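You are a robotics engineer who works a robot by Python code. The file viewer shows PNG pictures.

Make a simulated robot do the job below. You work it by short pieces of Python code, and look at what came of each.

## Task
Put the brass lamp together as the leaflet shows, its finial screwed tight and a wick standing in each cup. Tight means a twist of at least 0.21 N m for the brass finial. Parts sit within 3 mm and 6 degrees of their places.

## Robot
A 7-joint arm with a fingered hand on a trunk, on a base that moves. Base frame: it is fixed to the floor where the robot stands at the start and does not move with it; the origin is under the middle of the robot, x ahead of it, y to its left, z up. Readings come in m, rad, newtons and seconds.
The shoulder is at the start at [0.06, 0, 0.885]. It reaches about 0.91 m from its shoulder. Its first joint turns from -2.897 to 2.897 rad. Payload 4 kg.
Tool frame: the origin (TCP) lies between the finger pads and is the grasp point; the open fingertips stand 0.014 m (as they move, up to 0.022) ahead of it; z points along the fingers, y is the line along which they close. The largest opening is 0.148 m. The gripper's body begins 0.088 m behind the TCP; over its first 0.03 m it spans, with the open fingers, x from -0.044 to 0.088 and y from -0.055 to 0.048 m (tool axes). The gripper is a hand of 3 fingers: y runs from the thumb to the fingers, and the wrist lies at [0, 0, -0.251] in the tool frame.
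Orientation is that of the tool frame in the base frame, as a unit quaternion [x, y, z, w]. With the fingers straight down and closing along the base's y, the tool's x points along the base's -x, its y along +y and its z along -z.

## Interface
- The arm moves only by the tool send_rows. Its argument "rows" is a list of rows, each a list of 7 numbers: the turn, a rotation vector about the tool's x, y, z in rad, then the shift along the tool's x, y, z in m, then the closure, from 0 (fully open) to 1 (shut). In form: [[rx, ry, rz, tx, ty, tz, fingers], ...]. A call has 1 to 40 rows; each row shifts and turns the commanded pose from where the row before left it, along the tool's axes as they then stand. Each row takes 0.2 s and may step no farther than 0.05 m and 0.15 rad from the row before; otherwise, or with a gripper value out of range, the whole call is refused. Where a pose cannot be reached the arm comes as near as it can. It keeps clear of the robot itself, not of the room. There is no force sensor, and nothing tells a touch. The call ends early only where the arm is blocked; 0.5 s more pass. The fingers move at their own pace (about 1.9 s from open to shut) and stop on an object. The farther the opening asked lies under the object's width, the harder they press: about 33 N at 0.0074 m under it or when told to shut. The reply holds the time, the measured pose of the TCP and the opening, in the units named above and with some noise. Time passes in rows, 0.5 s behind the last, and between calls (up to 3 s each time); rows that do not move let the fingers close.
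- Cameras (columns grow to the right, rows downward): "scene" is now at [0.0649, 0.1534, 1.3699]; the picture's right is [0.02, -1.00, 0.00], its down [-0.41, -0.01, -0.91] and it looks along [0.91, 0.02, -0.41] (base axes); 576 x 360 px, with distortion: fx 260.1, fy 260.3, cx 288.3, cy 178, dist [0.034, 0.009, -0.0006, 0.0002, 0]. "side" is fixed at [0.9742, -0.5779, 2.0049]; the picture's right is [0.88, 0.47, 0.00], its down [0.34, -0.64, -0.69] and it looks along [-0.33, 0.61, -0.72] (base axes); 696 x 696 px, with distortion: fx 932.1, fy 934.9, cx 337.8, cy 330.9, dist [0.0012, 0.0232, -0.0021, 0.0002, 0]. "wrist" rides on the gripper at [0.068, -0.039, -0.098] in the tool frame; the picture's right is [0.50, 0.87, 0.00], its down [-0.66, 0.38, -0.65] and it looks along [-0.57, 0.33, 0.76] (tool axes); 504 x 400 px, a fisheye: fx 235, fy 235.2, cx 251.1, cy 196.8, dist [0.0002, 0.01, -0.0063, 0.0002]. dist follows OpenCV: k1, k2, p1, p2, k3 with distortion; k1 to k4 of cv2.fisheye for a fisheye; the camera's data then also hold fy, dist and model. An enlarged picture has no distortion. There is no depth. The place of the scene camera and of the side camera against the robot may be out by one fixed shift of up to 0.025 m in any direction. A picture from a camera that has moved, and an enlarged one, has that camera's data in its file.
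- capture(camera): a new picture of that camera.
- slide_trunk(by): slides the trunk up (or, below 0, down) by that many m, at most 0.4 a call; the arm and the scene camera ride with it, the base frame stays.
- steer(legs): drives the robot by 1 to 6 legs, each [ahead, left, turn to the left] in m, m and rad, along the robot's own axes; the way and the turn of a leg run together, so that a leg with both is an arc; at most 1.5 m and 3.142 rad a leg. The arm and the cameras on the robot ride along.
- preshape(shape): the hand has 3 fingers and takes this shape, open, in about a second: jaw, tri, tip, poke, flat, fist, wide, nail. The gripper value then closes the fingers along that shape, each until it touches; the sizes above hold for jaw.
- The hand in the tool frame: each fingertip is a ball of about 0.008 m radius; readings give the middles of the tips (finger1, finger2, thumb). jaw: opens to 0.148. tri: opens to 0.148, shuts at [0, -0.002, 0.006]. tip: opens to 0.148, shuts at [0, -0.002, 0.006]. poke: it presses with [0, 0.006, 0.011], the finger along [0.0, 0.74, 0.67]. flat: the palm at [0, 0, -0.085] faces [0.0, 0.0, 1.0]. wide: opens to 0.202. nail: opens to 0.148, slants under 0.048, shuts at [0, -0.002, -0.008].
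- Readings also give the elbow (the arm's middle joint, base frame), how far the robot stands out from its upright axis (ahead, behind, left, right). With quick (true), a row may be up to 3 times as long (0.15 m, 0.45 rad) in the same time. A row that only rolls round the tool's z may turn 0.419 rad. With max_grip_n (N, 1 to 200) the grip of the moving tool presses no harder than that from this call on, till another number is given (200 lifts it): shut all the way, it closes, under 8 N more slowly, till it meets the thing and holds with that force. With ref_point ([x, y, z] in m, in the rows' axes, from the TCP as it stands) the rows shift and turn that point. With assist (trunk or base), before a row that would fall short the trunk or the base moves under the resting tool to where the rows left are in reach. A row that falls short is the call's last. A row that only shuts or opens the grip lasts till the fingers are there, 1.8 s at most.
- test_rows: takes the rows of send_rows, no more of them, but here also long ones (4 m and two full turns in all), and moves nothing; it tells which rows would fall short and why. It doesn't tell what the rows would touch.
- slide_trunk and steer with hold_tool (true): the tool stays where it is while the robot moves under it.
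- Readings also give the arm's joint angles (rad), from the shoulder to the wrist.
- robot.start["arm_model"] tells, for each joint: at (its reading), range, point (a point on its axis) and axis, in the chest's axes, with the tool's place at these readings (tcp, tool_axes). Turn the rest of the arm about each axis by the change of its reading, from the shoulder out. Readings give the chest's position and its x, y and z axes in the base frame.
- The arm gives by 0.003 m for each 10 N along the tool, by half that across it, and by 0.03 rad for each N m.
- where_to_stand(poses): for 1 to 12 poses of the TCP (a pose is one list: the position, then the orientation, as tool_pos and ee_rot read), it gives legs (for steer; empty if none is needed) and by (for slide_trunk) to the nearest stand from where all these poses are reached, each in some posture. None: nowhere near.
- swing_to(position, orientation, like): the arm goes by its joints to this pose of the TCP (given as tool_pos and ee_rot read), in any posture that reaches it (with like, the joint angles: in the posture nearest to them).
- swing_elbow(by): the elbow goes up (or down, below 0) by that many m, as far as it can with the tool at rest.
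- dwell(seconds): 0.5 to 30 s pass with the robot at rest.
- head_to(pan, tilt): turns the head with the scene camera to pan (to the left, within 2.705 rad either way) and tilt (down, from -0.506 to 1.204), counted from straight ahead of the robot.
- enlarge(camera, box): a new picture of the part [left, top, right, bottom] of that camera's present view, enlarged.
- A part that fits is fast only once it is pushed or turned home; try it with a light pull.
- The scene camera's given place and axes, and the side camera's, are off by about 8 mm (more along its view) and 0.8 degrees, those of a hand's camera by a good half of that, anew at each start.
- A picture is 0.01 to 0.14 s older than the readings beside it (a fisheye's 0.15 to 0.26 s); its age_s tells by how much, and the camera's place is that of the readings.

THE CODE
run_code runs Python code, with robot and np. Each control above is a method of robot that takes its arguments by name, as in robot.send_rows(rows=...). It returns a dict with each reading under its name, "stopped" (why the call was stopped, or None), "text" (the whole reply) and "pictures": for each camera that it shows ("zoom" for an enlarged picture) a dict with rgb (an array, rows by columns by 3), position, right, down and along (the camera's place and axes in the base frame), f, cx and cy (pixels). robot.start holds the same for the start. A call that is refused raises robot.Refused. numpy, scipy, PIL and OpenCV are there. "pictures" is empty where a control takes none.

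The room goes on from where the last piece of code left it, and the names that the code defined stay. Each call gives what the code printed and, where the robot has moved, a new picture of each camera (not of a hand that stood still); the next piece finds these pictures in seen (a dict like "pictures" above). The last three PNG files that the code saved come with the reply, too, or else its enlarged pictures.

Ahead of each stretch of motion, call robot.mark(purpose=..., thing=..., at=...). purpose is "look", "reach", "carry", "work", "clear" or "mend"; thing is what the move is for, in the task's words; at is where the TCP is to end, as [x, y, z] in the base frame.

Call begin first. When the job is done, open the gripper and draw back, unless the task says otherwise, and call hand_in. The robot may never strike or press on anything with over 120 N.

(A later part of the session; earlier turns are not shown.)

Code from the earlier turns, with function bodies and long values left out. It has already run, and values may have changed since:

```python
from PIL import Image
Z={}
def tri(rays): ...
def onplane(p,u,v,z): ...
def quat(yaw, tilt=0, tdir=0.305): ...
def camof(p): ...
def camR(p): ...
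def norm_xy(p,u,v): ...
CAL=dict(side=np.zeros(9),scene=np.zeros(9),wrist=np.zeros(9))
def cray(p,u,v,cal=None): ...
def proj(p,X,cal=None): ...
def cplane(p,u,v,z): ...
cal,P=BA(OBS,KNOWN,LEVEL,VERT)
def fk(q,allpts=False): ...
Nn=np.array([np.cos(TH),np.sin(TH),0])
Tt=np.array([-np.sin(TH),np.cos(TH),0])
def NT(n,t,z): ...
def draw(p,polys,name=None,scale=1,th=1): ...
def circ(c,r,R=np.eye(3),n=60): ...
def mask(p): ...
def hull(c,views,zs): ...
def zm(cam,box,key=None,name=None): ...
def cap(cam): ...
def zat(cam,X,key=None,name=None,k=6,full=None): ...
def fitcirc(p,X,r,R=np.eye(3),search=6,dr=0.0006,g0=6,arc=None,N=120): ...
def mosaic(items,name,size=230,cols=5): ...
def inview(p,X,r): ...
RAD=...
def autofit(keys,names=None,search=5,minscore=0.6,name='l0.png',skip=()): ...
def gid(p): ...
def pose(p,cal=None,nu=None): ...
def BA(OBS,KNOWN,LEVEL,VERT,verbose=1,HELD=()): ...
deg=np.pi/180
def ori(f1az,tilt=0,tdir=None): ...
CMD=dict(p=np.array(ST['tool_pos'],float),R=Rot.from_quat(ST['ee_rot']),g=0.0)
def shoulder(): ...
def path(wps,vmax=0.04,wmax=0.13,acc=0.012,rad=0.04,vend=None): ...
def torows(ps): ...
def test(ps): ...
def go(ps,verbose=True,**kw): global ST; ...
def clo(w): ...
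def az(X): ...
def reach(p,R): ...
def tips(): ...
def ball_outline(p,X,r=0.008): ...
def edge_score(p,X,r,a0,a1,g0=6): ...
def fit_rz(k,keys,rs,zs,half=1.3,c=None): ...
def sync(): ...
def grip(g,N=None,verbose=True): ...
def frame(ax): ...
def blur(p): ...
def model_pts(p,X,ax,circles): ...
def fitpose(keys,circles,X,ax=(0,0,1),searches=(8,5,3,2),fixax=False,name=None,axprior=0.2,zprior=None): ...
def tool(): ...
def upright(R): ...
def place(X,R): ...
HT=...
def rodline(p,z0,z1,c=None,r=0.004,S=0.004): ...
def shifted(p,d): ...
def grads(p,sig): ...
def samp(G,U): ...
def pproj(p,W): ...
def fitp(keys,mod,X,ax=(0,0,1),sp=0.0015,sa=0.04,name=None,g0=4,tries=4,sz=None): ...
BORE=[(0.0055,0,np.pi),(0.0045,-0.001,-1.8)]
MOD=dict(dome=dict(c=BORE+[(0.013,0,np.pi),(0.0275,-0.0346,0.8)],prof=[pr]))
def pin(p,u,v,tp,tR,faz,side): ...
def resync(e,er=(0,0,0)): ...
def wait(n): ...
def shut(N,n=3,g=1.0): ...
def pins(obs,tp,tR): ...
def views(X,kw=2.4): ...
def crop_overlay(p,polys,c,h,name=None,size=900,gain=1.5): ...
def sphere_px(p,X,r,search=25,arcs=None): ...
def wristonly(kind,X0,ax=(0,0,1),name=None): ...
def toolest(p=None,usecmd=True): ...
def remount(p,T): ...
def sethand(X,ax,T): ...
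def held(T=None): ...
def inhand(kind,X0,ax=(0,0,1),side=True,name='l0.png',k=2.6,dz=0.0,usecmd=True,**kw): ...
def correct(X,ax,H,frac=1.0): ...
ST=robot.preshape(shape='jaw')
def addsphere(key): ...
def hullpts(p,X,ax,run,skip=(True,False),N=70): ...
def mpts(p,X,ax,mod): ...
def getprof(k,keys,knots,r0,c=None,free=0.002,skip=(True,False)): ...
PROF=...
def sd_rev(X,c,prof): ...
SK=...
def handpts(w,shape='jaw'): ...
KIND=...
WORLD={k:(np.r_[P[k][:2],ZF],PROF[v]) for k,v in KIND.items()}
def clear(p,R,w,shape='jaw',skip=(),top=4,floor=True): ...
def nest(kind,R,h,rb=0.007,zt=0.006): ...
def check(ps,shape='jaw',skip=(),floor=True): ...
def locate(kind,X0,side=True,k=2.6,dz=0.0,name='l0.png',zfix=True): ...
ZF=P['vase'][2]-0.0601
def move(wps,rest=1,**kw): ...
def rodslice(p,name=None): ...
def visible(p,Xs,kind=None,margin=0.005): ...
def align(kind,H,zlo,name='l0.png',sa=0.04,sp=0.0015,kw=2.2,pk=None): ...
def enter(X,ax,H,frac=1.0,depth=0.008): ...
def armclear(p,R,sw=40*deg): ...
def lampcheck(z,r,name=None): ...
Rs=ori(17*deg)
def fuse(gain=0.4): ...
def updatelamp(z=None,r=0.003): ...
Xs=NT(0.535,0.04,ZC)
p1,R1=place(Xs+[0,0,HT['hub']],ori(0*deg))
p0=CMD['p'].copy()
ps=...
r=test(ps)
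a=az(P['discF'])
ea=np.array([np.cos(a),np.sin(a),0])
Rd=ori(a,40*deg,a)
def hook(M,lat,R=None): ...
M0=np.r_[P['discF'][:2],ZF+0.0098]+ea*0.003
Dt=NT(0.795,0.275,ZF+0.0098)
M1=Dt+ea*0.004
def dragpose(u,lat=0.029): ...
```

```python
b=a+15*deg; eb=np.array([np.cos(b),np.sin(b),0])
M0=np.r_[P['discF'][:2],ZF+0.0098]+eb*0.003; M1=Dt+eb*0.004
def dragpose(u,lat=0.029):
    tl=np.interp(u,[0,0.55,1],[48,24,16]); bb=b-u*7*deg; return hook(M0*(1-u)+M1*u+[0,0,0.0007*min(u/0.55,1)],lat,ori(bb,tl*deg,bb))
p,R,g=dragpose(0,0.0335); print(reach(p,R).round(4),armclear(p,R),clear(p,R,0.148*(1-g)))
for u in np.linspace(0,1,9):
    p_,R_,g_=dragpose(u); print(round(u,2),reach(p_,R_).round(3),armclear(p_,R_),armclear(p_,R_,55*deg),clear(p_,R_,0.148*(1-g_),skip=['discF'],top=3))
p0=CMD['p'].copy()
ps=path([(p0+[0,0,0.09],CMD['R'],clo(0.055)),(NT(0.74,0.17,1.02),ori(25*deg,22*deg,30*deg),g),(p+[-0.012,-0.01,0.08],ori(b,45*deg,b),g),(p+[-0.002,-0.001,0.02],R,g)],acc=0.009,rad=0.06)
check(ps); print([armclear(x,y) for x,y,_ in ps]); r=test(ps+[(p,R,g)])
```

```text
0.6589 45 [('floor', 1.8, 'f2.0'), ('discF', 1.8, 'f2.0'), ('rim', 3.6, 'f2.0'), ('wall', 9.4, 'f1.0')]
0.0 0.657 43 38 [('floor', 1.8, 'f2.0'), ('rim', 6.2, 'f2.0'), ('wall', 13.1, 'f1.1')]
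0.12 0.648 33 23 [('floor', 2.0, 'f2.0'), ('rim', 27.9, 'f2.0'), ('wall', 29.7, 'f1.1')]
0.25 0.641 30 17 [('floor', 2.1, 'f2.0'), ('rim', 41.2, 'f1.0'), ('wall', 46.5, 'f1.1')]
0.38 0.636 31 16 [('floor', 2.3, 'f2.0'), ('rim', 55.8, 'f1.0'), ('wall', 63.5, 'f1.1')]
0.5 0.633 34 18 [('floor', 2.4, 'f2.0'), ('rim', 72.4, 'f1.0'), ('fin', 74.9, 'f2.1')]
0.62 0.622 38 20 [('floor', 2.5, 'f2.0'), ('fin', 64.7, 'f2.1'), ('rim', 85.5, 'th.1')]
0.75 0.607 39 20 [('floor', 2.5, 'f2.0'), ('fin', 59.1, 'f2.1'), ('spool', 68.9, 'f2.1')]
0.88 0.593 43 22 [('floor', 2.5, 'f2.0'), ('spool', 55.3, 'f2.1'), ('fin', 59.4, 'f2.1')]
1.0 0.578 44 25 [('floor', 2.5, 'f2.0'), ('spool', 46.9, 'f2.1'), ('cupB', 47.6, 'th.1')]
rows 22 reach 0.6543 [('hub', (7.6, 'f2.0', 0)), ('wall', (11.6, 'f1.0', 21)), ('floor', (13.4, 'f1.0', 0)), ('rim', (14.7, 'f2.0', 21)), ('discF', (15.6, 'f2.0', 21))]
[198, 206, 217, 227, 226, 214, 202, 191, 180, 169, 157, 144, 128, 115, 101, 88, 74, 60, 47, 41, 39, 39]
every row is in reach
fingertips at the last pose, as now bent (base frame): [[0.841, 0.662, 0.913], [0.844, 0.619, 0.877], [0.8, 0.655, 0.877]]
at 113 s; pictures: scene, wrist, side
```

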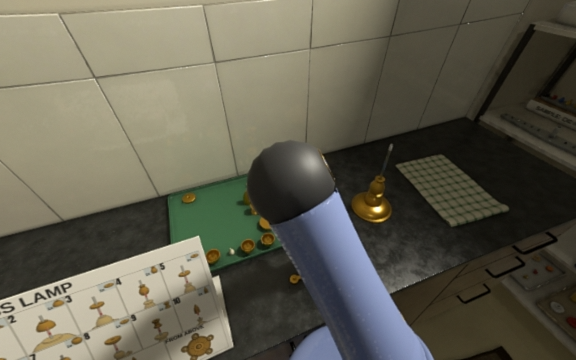

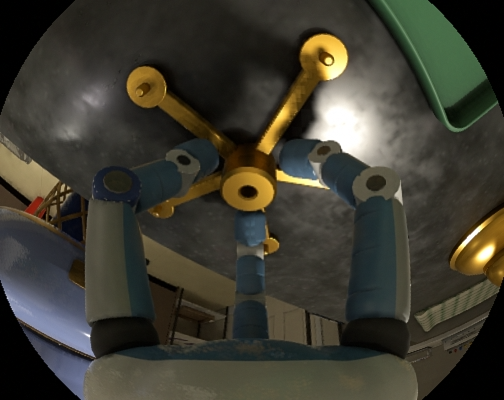

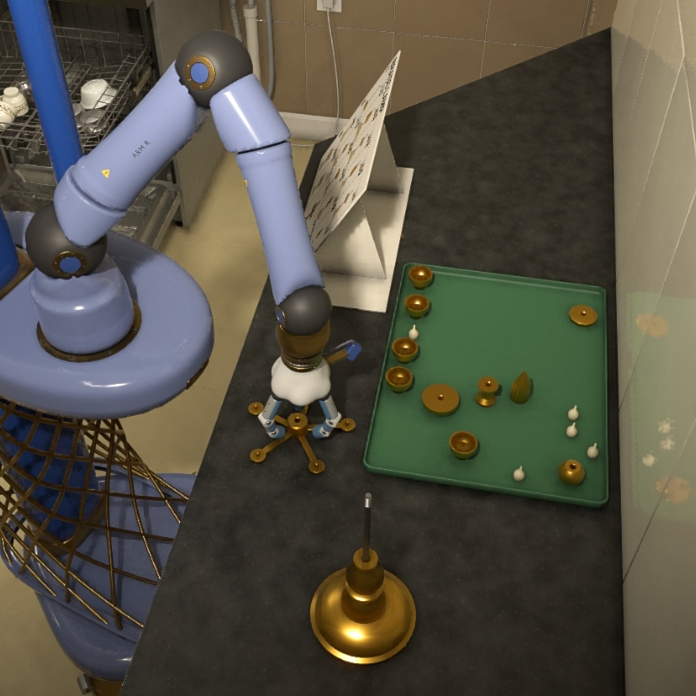

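```python
robot.mark(purpose="reach", thing="second disc (step 5)", at=list(map(float,p)))
go(ps+[ps[-1]])
fuse(0.5)
X=locate('disc',P['discF'],k=2.6)
zat('side',P['discF']+[0,0,0.02],'t9','l1.png',k=5)
E=np.array(ST['elbow']);print('elbow',E@Nn,E@Tt,E[2])
```

```text
t 117.9 rows 23 pos [0.8237, 0.6416, 0.9106] err mm [ 1.  -1.  -1.4] mrad [-1.7 -0.1 -1.8] w 0.0603 tips [[0.034, 0.0181, 0.0055], [-0.0329, 0.0193, 0.0059], [0.0003, -0.0381, 0.0063]] q [-0.651, 1.417, -0.29, 0.552, 0.979, 0.499, 0.154] elbow [0.4359, 0.3373, 1.1657] trunk [-0.583, 0.007]
resync [ 1.3  0.1 -1. ] [-1.9 -0.2 -1.2]
fit [0.8178 0.635  0.8729] [-0.001 -0.     1.   ] [0.655, 0.655]
seen - map, mm [-0.2  0.5  0. ]
elbow 0.5151366052844347 0.1959958619359821 1.1657
at 118 s; pictures: scene, wrist, side, l0.png, l1.png
```

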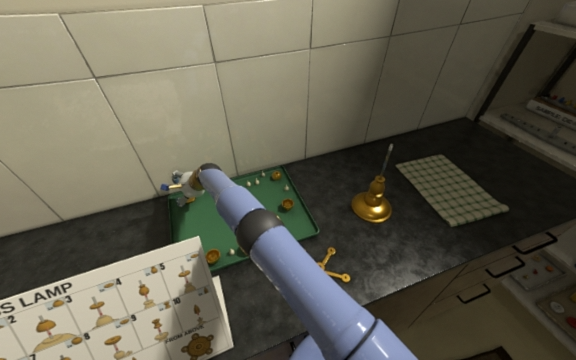

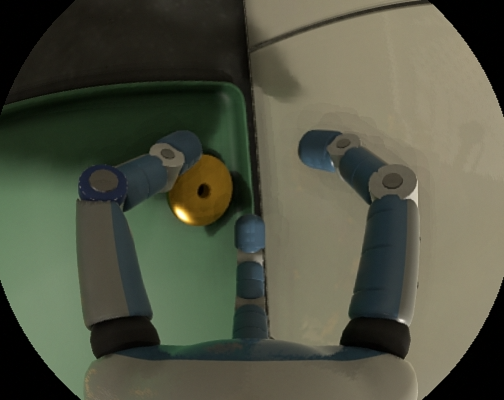

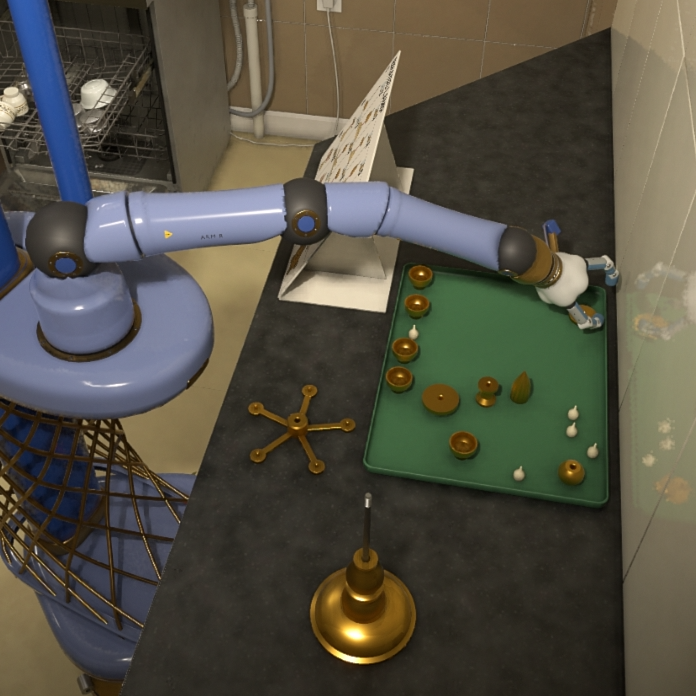

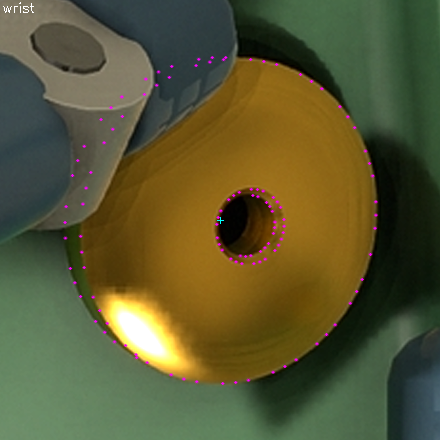

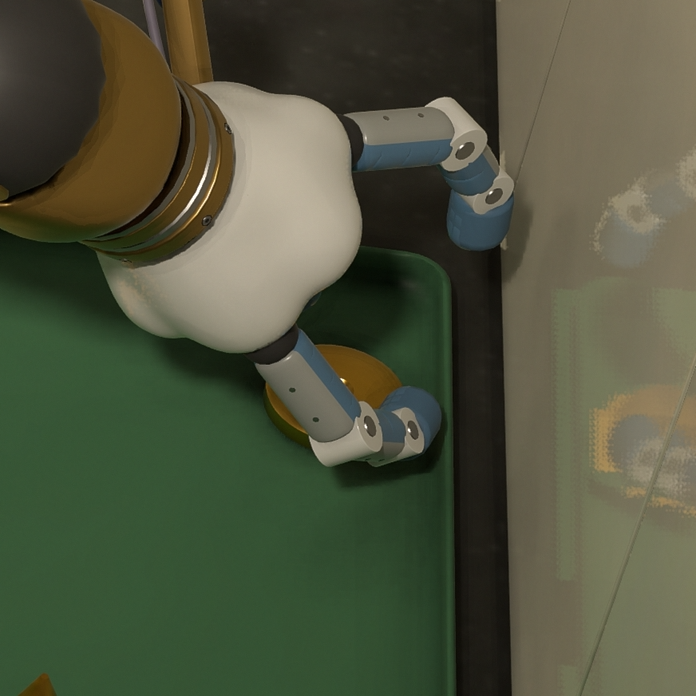

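```python
move([(p,R,g)],vmax=0.007,acc=0.004,rest=0)
p1,R1,_=dragpose(0,0.0285); g1=hook(M0,0.024)[2]
robot.mark(purpose="work", thing="second disc (step 5), drawn into reach", at=list(map(float,dragpose(1)[0])))
go([(p1,R1,g1)]*3,max_grip_n=8)
us=[0.01,0.04,0.09,0.15,0.2,0.22,0.22]
go([(*dragpose(u,0.0285)[:2],g1) for u in us])
zat('side',np.array(ST['tool_pos']),'t9','l1.png',k=5);zat('wrist',np.array(ST['tool_pos'])-[0,0,0.015],'w45','l0.png',k=2.2);
```

```text
t 119.0 rows 4 pos [0.8252, 0.6424, 0.8926] err mm [ 0.5 -1.2  0.6] mrad [-2.9  1.3 -1.6] w 0.0603 tips [[0.034, 0.0181, 0.0055], [-0.0329, 0.0193, 0.0059], [0.0003, -0.0381, 0.0063]] q [-0.642, 1.484, -0.305, 0.466, 0.965, 0.51, 0.19] elbow [0.4377, 0.3345, 1.1436] trunk [-0.583, 0.007]
t 120.1 rows 3 pos [0.8237, 0.6403, 0.8919] err mm [ 0.2 -1.8  2.1] mrad [-4.4  0.9 -3.6] w 0.039 tips [[0.0151, 0.0088, 0.0018], [-0.016, 0.009, 0.0023], [0.0005, -0.0227, 0.0029]] q [-0.642, 1.461, -0.278, 0.52, 0.979, 0.485, 0.143] elbow [0.4388, 0.3385, 1.1474] trunk [-0.583, 0.007]
t 121.9 rows 7 pos [0.7978, 0.6116, 0.8895] err mm [ 2.5 -1.7  0.7] mrad [ 3.6 -0.4 -0.6] w 0.039 tips [[0.0244, 0.0143, 0.0061], [-0.0256, 0.0129, 0.0058], [-0.0002, -0.0275, 0.0063]] q [-0.7, 1.332, -0.358, 0.731, 0.913, 0.564, 0.239] elbow [0.4233, 0.3462, 1.1942] trunk [-0.583, 0.007]
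at 122 s; pictures: scene, wrist, side, l1.png, l0.png
```

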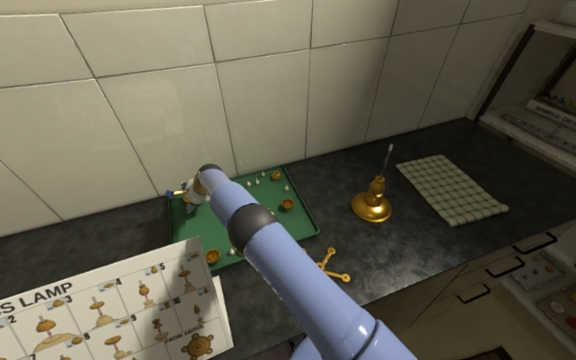

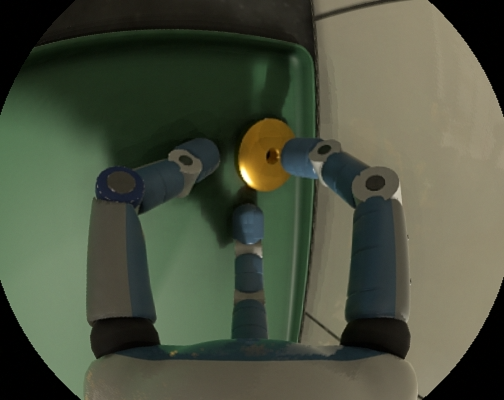

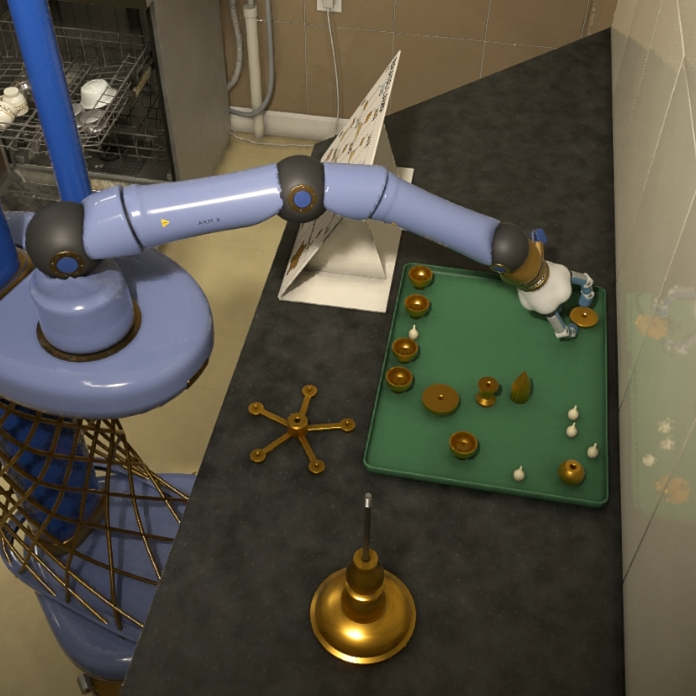

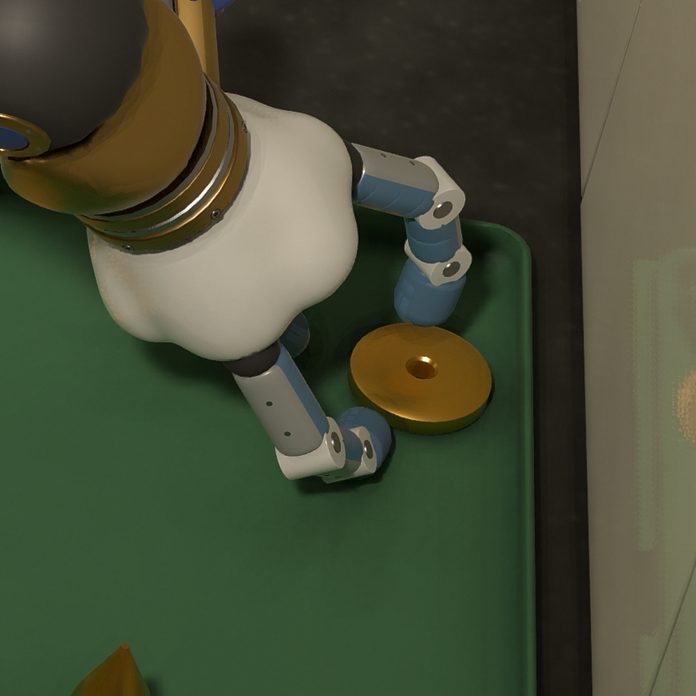

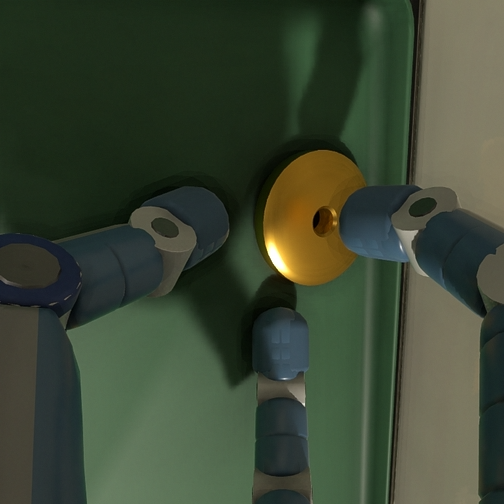

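```python
Xd=cplane(Z['t9'],422,367,P['discF'][2]); Xd,_=fitp(['t9'],MOD['disc'],Xd,sa=1e-3,sz=1e-4,tries=1); Xd=cplane(Z['t9'],*proj(Z['t9'],Xd),P['discF'][2]); print(Xd,Xd@Nn,Xd@Tt)
WORLD['discF']=(np.r_[Xd[:2],ZF],PROF['disc'])
b=48*deg; eb=np.array([np.cos(b),np.sin(b),0])
Rp=ori(b-120*deg,52*deg,b)
H0=np.r_[Xd[:2],ZF+0.075]-eb*0.02-Rp.apply([0,0,0.006])
p0=CMD['p'].copy(); g=clo(0.03)
ps=path([(p0+[-0.004,-0.004,0.03],ori(b-15*deg,40*deg,b),g),(H0,Rp,g)],acc=0.008,wmax=0.145)
check(ps); print([armclear(x,y) for x,y,_ in ps]); r=test(ps)
```

```text
fit [0.8203 0.6301 0.8747] [ 0.   -0.01  1.  ] [0.743]
[0.82020998 0.63118555 0.87363469] 0.9682894543140236 0.3654519615654593
rows 16 reach 0.6387 [('floor', (10.8, 'f2.0', 0)), ('discF', (12.7, 'f2.0', 0)), ('wall', (42.5, 'f1.1', 6)), ('rim', (44.2, 'f1.0', 0))]
[30, 32, 34, 37, 39, 40, 41, 42, 43, 43, 42, 42, 41, 39, 37, 35]
every row is in reach
fingertips at the last pose, as now bent (base frame): [[0.819, 0.593, 0.929], [0.783, 0.626, 0.929], [0.819, 0.628, 0.962]]
at 122 s; pictures: scene, wrist, side
```

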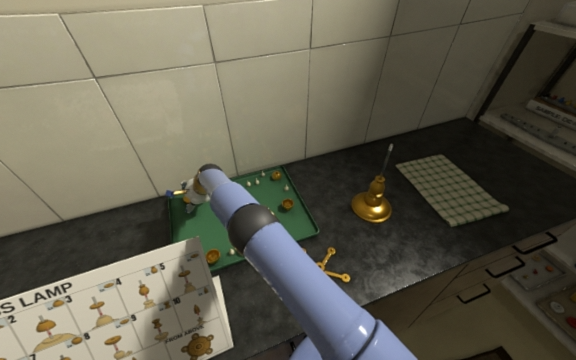

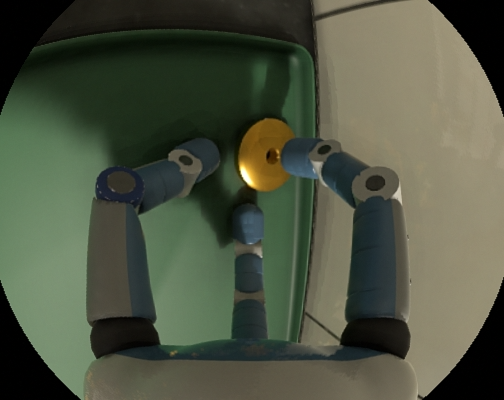

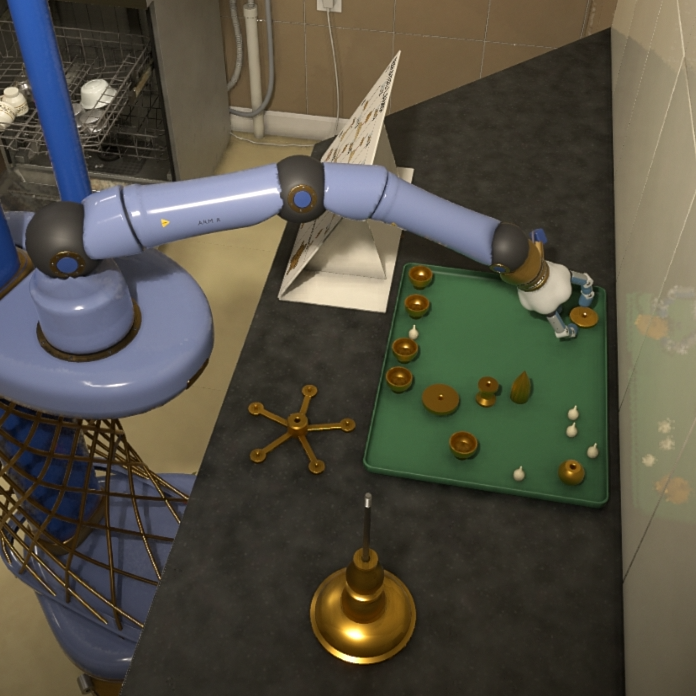

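```python
import inspect
print(CMD['p'],CMD['g']); print(np.round(CMD['R'],3))
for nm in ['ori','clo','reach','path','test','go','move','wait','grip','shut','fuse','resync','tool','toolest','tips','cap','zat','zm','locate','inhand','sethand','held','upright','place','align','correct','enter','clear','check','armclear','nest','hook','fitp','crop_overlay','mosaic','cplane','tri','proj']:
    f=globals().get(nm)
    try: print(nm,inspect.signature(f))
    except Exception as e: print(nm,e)
print(len(ps), ps[0], ps[-1])
print(H0, Xd)
r=robot.capture(camera='side'); r=robot.capture(camera='wrist'); r=robot.capture(camera='scene')
```

```text
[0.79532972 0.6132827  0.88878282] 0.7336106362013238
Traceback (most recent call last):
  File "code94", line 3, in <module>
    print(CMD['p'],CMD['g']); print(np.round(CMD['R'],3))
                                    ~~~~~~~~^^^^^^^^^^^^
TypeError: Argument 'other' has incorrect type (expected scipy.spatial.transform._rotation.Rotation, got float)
at 122 s; pictures: none, as the robot has not moved
```

```python
import inspect
np.set_printoptions(precision=4,suppress=True,linewidth=200)
print({k:np.round(v,4).tolist() for k,v in P.items()})
print(RAD); print(HT); 
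for k,v in PROF.items(): print(k,np.round(np.array(v)*1e3,1).tolist())
for k,v in MOD.items(): print('MOD',k,v)
print('BORE',BORE)
print('WORLD',WORLD); print('KIND',KIND); print('SK',SK); print(CAL); print(list(Z.keys())); print(ST)
```

```text
0.0], [1.3, 62.2]]
wick [[7.0, 0.0], [8.0, 3.0], [8.0, 12.0], [2.3, 19.5], [1.0, 28.2]]
cup [[11.7, 0.0], [11.7, 8.0], [18.0, 14.0], [21.0, 21.0], [21.0, 29.3]]
dish [[12.0, 0.0], [29.0, 11.0], [29.0, 19.2]]
spool [[16.0, 0.0], [16.0, 5.5], [10.0, 12.0], [10.0, 26.0], [16.0, 33.0], [16.0, 38.3]]
disc [[12.0, 0.0], [24.0, 2.4], [24.0, 7.8], [12.0, 10.2]]
hub [[16.2, 0.0], [16.2, 24.0], [14.0, 26.3]]
pad [[12.0, 0.0], [12.0, 5.5], [2.2, 5.6], [2.2, 13.4]]
dome [[27.7, 0.0], [27.0, 10.0], [25.0, 16.5], [17.0, 28.5], [13.0, 32.0], [13.0, 34.5]]
MOD dome {'c': [(0.0055, 0, 3.141592653589793), (0.0045, -0.001, -1.8), (0.013, 0, 3.141592653589793), (0.0275, -0.0346, 0.8)], 'prof': [array([[ 0.0171, -0.006 ],
       [ 0.0216, -0.012 ],
       [ 0.025 , -0.018 ],
       [ 0.0276, -0.024 ],
       [ 0.028 , -0.029 ],
       [ 0.0278, -0.0344]])]}
MOD disc {'c': [(0.0055, 0, 3.141592653589793), (0.0045, -0.001, -1.8), (0.0239, -0.0024, 3.141592653589793), (0.024, -0.0078, 1.3)]}
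MOD vase {'c': [(0.0055, 0, 3.141592653589793), (0.0045, -0.001, -1.8), (0.015, 0, 3.141592653589793)], 'prof': [array([[ 0.013 , -0.012 ],
       [ 0.0185, -0.024 ],
       [ 0.0229, -0.032 ],
       [ 0.024 , -0.039 ],
       [ 0.0232, -0.046 ],
       [ 0.0207, -0.053 ],
       [ 0.016 , -0.06  ]])]}
MOD ball {'c': [(0.0055, 0, 3.141592653589793), (0.0045, -0.001, -1.8), (0.011, 0, 3.141592653589793)], 'prof': [array([[ 0.0103,  0.    ],
       [ 0.0164, -0.005 ],
       [ 0.0186, -0.01  ],
       [ 0.019 , -0.0152],
       [ 0.0184, -0.0204],
       [ 0.0159, -0.0254],
       [ 0.0138, -0.0304]])]}
MOD fin {'c': [(0.0015, 0, 3.141592653589793)], 'prof': [array([[ 0.0009,  0.    ],
       [ 0.0107, -0.022 ],
       [ 0.014 , -0.033 ],
       [ 0.0145, -0.045 ],
       [ 0.0149, -0.0622]])], 'N': 120}
MOD wick {'c': [(0.001, 0, 3.141592653589793), (0.008, -0.0175, 1.5)], 'prof': [array([[ 0.0033, -0.0105],
       [ 0.0056, -0.014 ],
       [ 0.008 , -0.0175],
       [ 0.0076, -0.025 ],
       [ 0.0033, -0.0282]])]}
MOD hub {'c': [(0.0055, 0, 3.141592653589793), (0.0045, -0.001, -1.8), (0.014, 0, 3.141592653589793), (0.016, -0.002, 1.5)]}
BORE [(0.0055, 0, 3.141592653589793), (0.0045, -0.001, -1.8)]
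WORLD {'ball': (array([0.9028, 0.3008, 0.8638]), [(0.011, 0), (0.0162, 0.005), (0.0185, 0.01), (0.019, 0.0152), (0.0185, 0.0204), (0.0162, 0.0254), (0.011, 0.0304)]), 'fin': (array([0.7824, 0.4152, 0.8638]), [(0.0147, 0), (0.0145, 0.017), (0.014, 0.029), (0.0112, 0.04), (0.0013, 0.0622)]), 'dish': (array([0.6762, 0.3392, 0.8638]), [(0.012, 0), (0.029, 0.011), (0.029, 0.0192)]), 'spool': (array([0.7366, 0.3843, 0.8638]), [(0.016, 0), (0.016, 0.0055), (0.01, 0.012), (0.01, 0.026), (0.016, 0.033), (0.016, 0.0383)]), 'discF': (array([0.8202, 0.6312, 0.8638]), [(0.012, 0), (0.024, 0.0024), (0.024, 0.0078), (0.012, 0.0102)]), 'w1': (array([0.8711, 0.4152, 0.8638]), [(0.007, 0), (0.008, 0.003), (0.008, 0.012), (0.0023, 0.0195), (0.001, 0.0282)]), 'w2': (array([0.8795, 0.3818, 0.8638]), [(0.007, 0), (0.008, 0.003), (0.008, 0.012), (0.0023, 0.0195), (0.001, 0.0282)]), 'w3': (array([0.92  , 0.3585, 0.8638]), [(0.007, 0), (0.008, 0.003), (0.008, 0.012), (0.0023, 0.0195), (0.001, 0.0282)]), 'w4': (array([0.8356, 0.2667, 0.8638]), [(0.007, 0), (0.008, 0.003), (0.008, 0.012), (0.0023, 0.0195), (0.001, 0.0282)]), 'w5': (array([0.5772, 0.4561, 0.8638]), [(0.007, 0), (0.008, 0.003), (0.008, 0.012), (0.0023, 0.0195), (0.001, 0.0282)]), 'cupA': (array([0.5339, 0.5767, 0.8638]), [(0.0117, 0), (0.0117, 0.008), (0.018, 0.014), (0.021, 0.021), (0.021, 0.0293)]), 'cupB': (array([0.5584, 0.5065, 0.8638]), [(0.0117, 0), (0.0117, 0.008), (0.018, 0.014), (0.021, 0.021), (0.021, 0.0293)]), 'cupC': (array([0.584 , 0.4033, 0.8638]), [(0.0117, 0), (0.0117, 0.008), (0.018, 0.014), (0.021, 0.021), (0.021, 0.0293)]), 'cupD': (array([0.6028, 0.3407, 0.8638]), [(0.0117, 0), (0.0117, 0.008), (0.018, 0.014), (0.021, 0.021), (0.021, 0.0293)]), 'cupE': (array([0.7436, 0.2676, 0.8638]), [(0.0117, 0), (0.0117, 0.008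), (0.018, 0.014), (0.021, 0.021), (0.021, 0.0293)]), 'rod': (array([ 0.7277, -0.035 ,  0.8998]), [(0.004, 0), (0.004, np.float64(0.24212063629344438))]), 'base': (array([ 0.7275, -0.035 ,  0.86  ]), [(0.069, 0), (0.069, 0.006), (0.06, 0.018), (0.03, 0.036), (0.03, 0.0398)]), 'L_dome': (array([ 0.7275, -0.035 ,  0.8999]), [(0.0277, 0), (0.027, 0.01), (0.025, 0.0165), (0.017, 0.0285), (0.013, 0.032), (0.013, 0.0345)]), 'L_disc1': (array([ 0.7275, -0.035 ,  0.9344]), [(0.012, 0), (0.024, 0.0024), (0.024, 0.0078), (0.012, 0.0102)]), 'L_vase': (array([ 0.7277, -0.035 ,  0.9445]), [(0.016, 0), (0.0207, 0.007), (0.0232, 0.014), (0.024, 0.021), (0.0229, 0.028), (0.0185, 0.036), (0.011, 0.05), (0.015, 0.056), (0.015, 0.06)]), 'hub': (array([0.5003, 0.1938, 0.8605]), [(0.0162, 0), (0.0162, 0.024), (0.014, 0.0263)])}
KIND {'vase': 'vase', 'ball': 'ball', 'fin': 'fin', 'dish': 'dish', 'spool': 'spool', 'discF': 'disc', 'hub': 'hub', 'w1': 'wick', 'w2': 'wick', 'w3': 'wick', 'w4': 'wick', 'w5': 'wick', 'cupA': 'cup', 'cupB': 'cup', 'cupC': 'cup', 'cupD': 'cup', 'cupE': 'cup', 'p1': 'pad', 'p2': 'pad', 'p3': 'pad', 'p4': 'pad', 'p5': 'pad'}
SK {'jaw': array([[ 0.008 ,  0.006 ,  0.026 , -0.006 ,  0.038 , -0.036 ],
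       [ 0.029 ,  0.006 ,  0.044 , -0.009 ,  0.054 , -0.042 ],
       [ 0.0435,  0.006 ,  0.056 , -0.012 ,  0.062 , -0.045 ],
       [ 0.082 ,  0.006 ,  0.08  , -0.016 ,  0.069 , -0.047 ]]), 'nail': array([[ 0.008 , -0.008 ,  0.027 , -0.013 ,  0.048 , -0.04  ],
       [ 0.0287, -0.0085,  0.048 , -0.013 ,  0.063 , -0.044 ],
       [ 0.0335, -0.006 ,  0.052 , -0.013 ,  0.065 , -0.044 ],
       [ 0.0365, -0.002 ,  0.053 , -0.0125,  0.0646, -0.043 ],
       [ 0.0435,  0.006 ,  0.056 , -0.012 ,  0.062 , -0.045 ],
       [ 0.082 ,  0.006 ,  0.08  , -0.016 ,  0.069 , -0.047 ]])}
{'side': array([-0.0006,  0.0048,  0.0022, -0.0002, -0.0031, -0.0005, -0.0041,  0.0063,  0.0108]), 'scene': array([ 0.0323, -0.0109,  0.0026, -0.0031, -0.0002, -0.0025, -0.0061,  0.0145,  0.0098]), 'wrist': array([-0.0044,  0.0017,  0.0027,  0.0004, -0.0007, -0.0006, -0.    , -0.    , -0.    ])}
['a', 'b', 'c', 's1', 's2', 's3', 'd', 'e', 'f', 'w1', 'w2', 'g', 'S0', 'C0', 'W0', 'h', 's4', 'w3', 'w4', 's5', 'w5', 'i', 's10', 's11', 's12', 's13', 'w10', 'w11', 'w12', 's20', 's21', 's22', 's23', 'w20', 'w21', 'w22', 'hand', 'w30', 'w31', 'w32', 'w33', 't1', 't2', 'w34', 'w35', 'w36', 'w37', 't3', 'w38', 't4', 'w39', 's30', 't5', 'w40', 't6', 'w41', 't7', 'w42', 'w43', 'w44', 't8', 'w45', 't9', 'vs', 'vw', 's31', 'ws1', 'ws2', 't10', 'ws3', 'w46', 'ws4', 'ws5', 'w50', 'w51', 'w52', 'w53', 'w54', 'w55', 'thread']
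{'stopped': None, 'text': "time_s: 121.9\ntool_pos: [0.7978, 0.6116, 0.8895]\nee_rot: [0.722, 0.608, 0.325, -0.059]\nwidth: 0.039\nshape: jaw\nfingertips: [[0.0244, 0.0143, 0.0061], [-0.0256, 0.0129, 0.0058], [-0.0002, -0.0275, 0.0063]]\njoint angles: [-0.7, 1.332, -0.358, 0.731, 0.913, 0.564, 0.239]\nelbow: [0.4233, 0.3462, 1.1942]\njoints allow a turn about the tool's z of: [2.793, -3.84]\ntrunk travel left (down, up): [-0.583, 0.007]\nrobot x, y, heading: [0.1014, 0.1391, 0.001]\nstands out: [0.728, 0.354, 0.505, 0.309]\nchest position: [0.1007, 0.143, 1.1483]\nchest axes: [[1.0, 0.0, 0.0], [0.0, 1.0, -0.0001], [0.0, 0.0001, 1.0]]\nhead pan, tilt: [-0.079, 0.799]", 'time_s': 121.9, 'tool_pos': [0.7978, 0.6116, 0.8895], 'ee_rot': [0.722, 0.608, 0.325, -0.059], 'width': 0.039, 'shape': 'jaw', 'fingertips': [[0.0244, 0.0143, 0.0061], [-0.0256, 0.0129, 0.0058], [-0.0002, -0.0275, 0.0063]], 'joint angles': [-0.7, 1.332, -0.358, 0.731, 0.913, 0.564, 0.239], 'elbow': [0.4233, 0.3462, 1.1942], "joints allow a turn about the tool's z of": [2.793, -3.84], 'trunk travel left (down, up)': [-0.583, 0.007], 'robot x, y, heading': [0.1014, 0.1391, 0.001], 'stands out': [0.728, 0.354, 0.505, 0.309], 'chest position': [0.1007, 0.143, 1.1483], 'chest axes': [[1.0, 0.0, 0.0], [0.0, 1.0, -0.0001], [0.0, 0.0001, 1.0]], 'head pan, tilt': [-0.079, 0.799], 'pictures': {}}
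at 122 s; pictures: none, as the robot has not moved
```

```python
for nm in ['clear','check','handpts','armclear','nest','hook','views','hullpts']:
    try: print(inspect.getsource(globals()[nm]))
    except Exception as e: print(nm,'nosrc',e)
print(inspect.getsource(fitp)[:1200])
print({k:np.round(v,4).tolist() for k,v in P.items()})
print(RAD); print(HT); print(PROF.keys()); print(PROF['ball'],PROF['fin'])
for c in ['side','wrist','scene']:
    Image.fromarray(cap(c)['rgb']).save('c_%s.png'%c)
```

```text
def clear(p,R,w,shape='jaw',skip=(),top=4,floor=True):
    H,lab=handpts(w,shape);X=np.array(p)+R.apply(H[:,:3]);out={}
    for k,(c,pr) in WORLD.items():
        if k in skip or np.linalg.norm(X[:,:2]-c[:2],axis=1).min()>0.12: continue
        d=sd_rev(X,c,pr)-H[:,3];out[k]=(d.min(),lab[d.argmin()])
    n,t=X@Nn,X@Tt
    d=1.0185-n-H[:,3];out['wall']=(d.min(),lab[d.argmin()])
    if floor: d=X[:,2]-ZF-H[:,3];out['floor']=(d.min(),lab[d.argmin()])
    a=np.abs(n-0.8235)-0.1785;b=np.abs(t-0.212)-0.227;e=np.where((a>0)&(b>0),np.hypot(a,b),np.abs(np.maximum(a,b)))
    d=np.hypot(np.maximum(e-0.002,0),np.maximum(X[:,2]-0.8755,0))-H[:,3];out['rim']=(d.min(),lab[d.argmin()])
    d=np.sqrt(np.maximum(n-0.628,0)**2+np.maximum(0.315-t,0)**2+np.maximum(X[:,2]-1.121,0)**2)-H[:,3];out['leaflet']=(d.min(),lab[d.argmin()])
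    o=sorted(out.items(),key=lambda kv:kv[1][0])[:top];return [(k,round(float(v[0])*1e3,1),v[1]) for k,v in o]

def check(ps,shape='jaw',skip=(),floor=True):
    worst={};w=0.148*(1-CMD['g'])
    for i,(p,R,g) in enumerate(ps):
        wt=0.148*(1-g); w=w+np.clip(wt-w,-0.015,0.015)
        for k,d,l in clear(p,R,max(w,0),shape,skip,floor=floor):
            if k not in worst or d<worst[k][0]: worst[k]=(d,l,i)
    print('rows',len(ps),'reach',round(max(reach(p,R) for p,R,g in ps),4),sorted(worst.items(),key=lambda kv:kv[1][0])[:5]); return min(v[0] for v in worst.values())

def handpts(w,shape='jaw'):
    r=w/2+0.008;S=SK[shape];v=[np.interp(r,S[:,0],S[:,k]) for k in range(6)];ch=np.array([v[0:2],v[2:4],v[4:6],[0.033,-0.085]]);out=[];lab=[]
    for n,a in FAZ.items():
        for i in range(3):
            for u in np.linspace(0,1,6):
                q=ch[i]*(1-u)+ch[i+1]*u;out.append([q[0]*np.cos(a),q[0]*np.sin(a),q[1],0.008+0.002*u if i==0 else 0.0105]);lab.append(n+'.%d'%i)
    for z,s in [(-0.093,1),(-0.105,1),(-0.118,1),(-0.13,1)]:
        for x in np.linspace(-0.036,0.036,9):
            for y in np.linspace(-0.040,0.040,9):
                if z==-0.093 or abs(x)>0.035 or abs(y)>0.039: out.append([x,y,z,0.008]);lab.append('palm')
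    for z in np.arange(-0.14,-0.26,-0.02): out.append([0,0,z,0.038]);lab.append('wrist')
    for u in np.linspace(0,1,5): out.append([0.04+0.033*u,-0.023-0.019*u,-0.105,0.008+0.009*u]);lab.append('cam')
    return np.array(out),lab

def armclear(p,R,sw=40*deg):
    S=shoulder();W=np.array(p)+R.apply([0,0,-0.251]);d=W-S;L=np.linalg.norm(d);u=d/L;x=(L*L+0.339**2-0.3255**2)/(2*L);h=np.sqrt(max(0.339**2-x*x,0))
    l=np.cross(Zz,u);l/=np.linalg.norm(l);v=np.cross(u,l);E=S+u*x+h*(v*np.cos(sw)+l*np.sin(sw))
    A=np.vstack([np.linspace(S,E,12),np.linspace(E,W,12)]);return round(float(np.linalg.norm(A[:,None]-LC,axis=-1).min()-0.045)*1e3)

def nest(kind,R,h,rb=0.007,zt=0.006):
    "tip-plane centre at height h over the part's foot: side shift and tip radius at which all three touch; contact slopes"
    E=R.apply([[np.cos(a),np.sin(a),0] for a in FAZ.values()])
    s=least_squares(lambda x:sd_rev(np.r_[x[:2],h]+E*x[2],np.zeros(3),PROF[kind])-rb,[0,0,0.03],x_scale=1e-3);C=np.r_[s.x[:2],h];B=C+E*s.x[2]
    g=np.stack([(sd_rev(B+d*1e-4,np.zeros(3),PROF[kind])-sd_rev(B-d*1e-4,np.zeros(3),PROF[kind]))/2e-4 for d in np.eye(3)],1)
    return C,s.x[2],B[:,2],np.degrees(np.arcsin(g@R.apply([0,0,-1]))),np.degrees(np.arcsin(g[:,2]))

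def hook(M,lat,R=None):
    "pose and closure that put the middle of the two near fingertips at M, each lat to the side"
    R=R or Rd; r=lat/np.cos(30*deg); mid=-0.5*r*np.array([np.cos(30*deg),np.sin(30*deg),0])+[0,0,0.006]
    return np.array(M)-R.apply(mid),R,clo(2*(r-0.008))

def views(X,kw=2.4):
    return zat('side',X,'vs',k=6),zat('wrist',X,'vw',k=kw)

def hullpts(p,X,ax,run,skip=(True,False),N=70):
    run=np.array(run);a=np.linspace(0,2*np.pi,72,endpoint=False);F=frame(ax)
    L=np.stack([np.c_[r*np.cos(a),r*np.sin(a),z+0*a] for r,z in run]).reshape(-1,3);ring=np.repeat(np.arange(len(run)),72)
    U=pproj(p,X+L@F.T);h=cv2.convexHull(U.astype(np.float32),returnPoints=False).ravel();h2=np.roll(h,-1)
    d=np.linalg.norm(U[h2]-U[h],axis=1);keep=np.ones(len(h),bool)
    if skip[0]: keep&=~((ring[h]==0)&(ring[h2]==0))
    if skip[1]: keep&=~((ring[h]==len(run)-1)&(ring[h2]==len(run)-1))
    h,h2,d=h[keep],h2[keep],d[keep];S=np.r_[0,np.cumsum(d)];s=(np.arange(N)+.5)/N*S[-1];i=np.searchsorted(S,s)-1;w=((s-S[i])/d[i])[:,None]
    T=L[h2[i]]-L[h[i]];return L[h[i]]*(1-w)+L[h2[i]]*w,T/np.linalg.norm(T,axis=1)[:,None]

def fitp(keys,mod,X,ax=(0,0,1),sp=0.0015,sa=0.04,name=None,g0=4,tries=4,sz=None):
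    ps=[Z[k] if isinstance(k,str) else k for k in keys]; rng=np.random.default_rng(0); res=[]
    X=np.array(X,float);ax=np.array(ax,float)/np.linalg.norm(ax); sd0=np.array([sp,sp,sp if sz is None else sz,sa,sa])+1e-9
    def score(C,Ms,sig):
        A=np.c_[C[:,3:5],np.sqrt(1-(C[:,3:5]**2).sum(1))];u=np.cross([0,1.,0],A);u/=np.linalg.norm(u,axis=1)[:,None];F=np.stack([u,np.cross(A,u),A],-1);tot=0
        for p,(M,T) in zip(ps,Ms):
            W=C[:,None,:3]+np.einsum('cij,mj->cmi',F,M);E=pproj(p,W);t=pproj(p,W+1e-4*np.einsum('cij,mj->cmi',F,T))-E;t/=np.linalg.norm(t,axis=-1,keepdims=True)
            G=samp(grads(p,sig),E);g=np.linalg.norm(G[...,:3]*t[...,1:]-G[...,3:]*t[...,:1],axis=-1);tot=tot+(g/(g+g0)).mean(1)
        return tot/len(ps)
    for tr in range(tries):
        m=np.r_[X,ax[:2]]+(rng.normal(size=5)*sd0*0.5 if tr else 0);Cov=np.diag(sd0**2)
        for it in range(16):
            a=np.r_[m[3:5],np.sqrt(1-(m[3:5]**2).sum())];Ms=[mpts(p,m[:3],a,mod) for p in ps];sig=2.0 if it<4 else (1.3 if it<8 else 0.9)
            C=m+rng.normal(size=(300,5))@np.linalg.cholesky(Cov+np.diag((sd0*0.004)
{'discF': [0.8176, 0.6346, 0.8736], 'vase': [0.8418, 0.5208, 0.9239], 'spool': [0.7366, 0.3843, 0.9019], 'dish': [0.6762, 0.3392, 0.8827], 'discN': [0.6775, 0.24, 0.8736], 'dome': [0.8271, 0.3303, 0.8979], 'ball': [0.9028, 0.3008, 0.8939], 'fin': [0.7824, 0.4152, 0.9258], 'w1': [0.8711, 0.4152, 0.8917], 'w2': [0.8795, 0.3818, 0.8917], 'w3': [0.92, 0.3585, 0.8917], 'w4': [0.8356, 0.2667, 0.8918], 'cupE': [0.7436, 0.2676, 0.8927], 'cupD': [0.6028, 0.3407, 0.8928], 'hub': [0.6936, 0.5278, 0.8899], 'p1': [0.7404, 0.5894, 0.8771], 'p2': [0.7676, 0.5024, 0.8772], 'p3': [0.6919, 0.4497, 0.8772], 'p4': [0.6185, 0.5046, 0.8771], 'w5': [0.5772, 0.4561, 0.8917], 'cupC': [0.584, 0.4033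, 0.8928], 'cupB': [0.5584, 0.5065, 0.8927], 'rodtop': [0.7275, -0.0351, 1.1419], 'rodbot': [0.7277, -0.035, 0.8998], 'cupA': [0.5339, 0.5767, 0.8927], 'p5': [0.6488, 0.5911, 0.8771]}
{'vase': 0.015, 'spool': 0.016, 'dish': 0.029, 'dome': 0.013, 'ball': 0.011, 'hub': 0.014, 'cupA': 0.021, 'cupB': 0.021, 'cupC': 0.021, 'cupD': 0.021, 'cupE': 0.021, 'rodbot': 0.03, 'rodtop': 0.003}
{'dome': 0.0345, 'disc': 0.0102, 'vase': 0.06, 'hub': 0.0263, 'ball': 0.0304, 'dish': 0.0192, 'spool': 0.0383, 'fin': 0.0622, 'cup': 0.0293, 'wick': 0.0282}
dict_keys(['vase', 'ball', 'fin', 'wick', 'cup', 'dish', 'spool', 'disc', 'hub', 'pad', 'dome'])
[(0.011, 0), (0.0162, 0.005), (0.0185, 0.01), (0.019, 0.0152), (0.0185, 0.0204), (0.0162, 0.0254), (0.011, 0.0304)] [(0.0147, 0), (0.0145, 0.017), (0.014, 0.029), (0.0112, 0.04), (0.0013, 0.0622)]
at 122 s; pictures: c_side.png, c_wrist.png, c_scene.png
```

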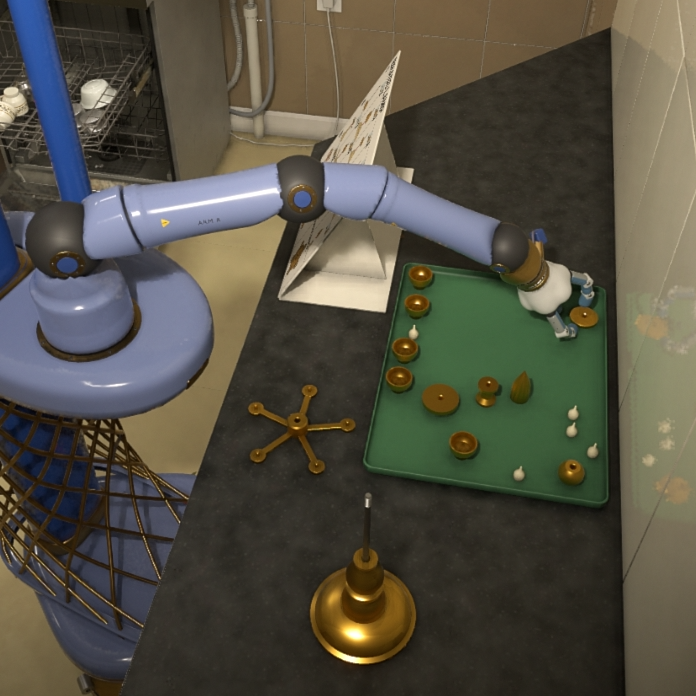

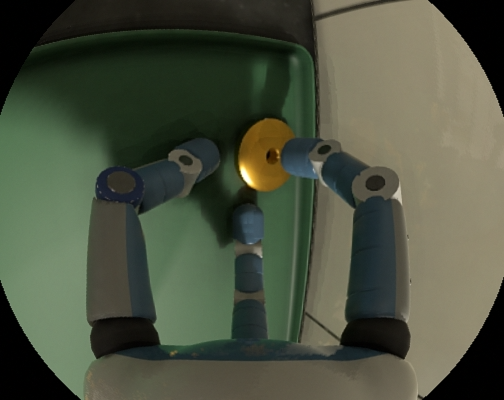

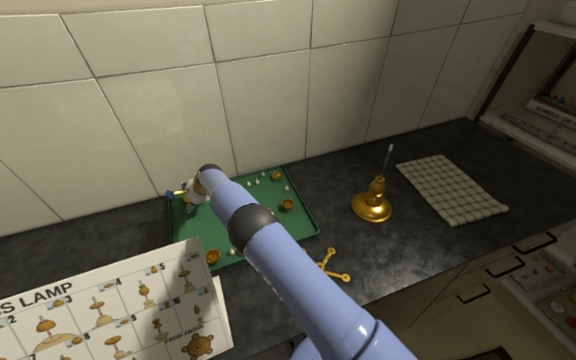

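```python
check(ps); print([armclear(p,R) for p,R,g in ps])
robot.mark(purpose='mend',thing='second disc',at=[float(a) for a in H0])
go(ps)
ST=robot.preshape(shape='poke'); CMD['g']=0; SHAPE='jaw'; print(ST['text'])
zat('side',np.array(ST['tool_pos']),name='a.png',k=3.5); Image.fromarray(cap('wrist')['rgb']).resize((1008,800),Image.BICUBIC).save('b.png')
```

```text
rows 16 reach 0.6387 [('floor', (10.8, 'f2.0', 0)), ('discF', (12.7, 'f2.0', 0)), ('wall', (42.5, 'f1.1', 6)), ('rim', (44.2, 'f1.0', 0))]
[30, 32, 34, 37, 39, 40, 41, 42, 43, 43, 42, 42, 41, 39, 37, 35]
t 125.7 rows 16 pos [0.8034, 0.6127, 0.9436] err mm [-0.3 -0.1  1.1] mrad [ 2.6 -4.7 -1.5] w 0.0309 tips [[0.0196, 0.0126, 0.0061], [-0.0195, 0.0115, 0.0067], [-0.0006, -0.0227, 0.0062]] q [-0.681, 1.141, -0.237, 1.07, 1.581, 0.333, 1.578] elbow [0.4184, 0.3383, 1.2551] trunk [-0.583, 0.007]
time_s: 127.3
tool_pos: [0.8033, 0.6126, 0.9434]
ee_rot: [0.839, -0.321, 0.159, -0.41]
width: 0.0
shape: poke
fingertips: [[0.0147, 0.0093, -0.0298], [-0.0158, 0.0087, -0.031], [-0.0003, 0.0026, 0.0064]]
joint angles: [-0.681, 1.141, -0.237, 1.07, 1.58, 0.333, 1.576]
elbow: [0.4184, 0.3383, 1.2551]
trunk travel left (down, up): [-0.583, 0.007]
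robot x, y, heading: [0.1014, 0.1391, 0.001]
stands out: [0.734, 0.354, 0.484, 0.309]
chest position: [0.1012, 0.1435, 1.1477]
chest axes: [[1.0, 0.0001, -0.0001], [-0.0001, 1.0, -0.0002], [0.0001, 0.0002, 1.0]]
head pan, tilt: [-0.079, 0.799]
at 127 s; pictures: scene, wrist, side, a.png, b.png
```

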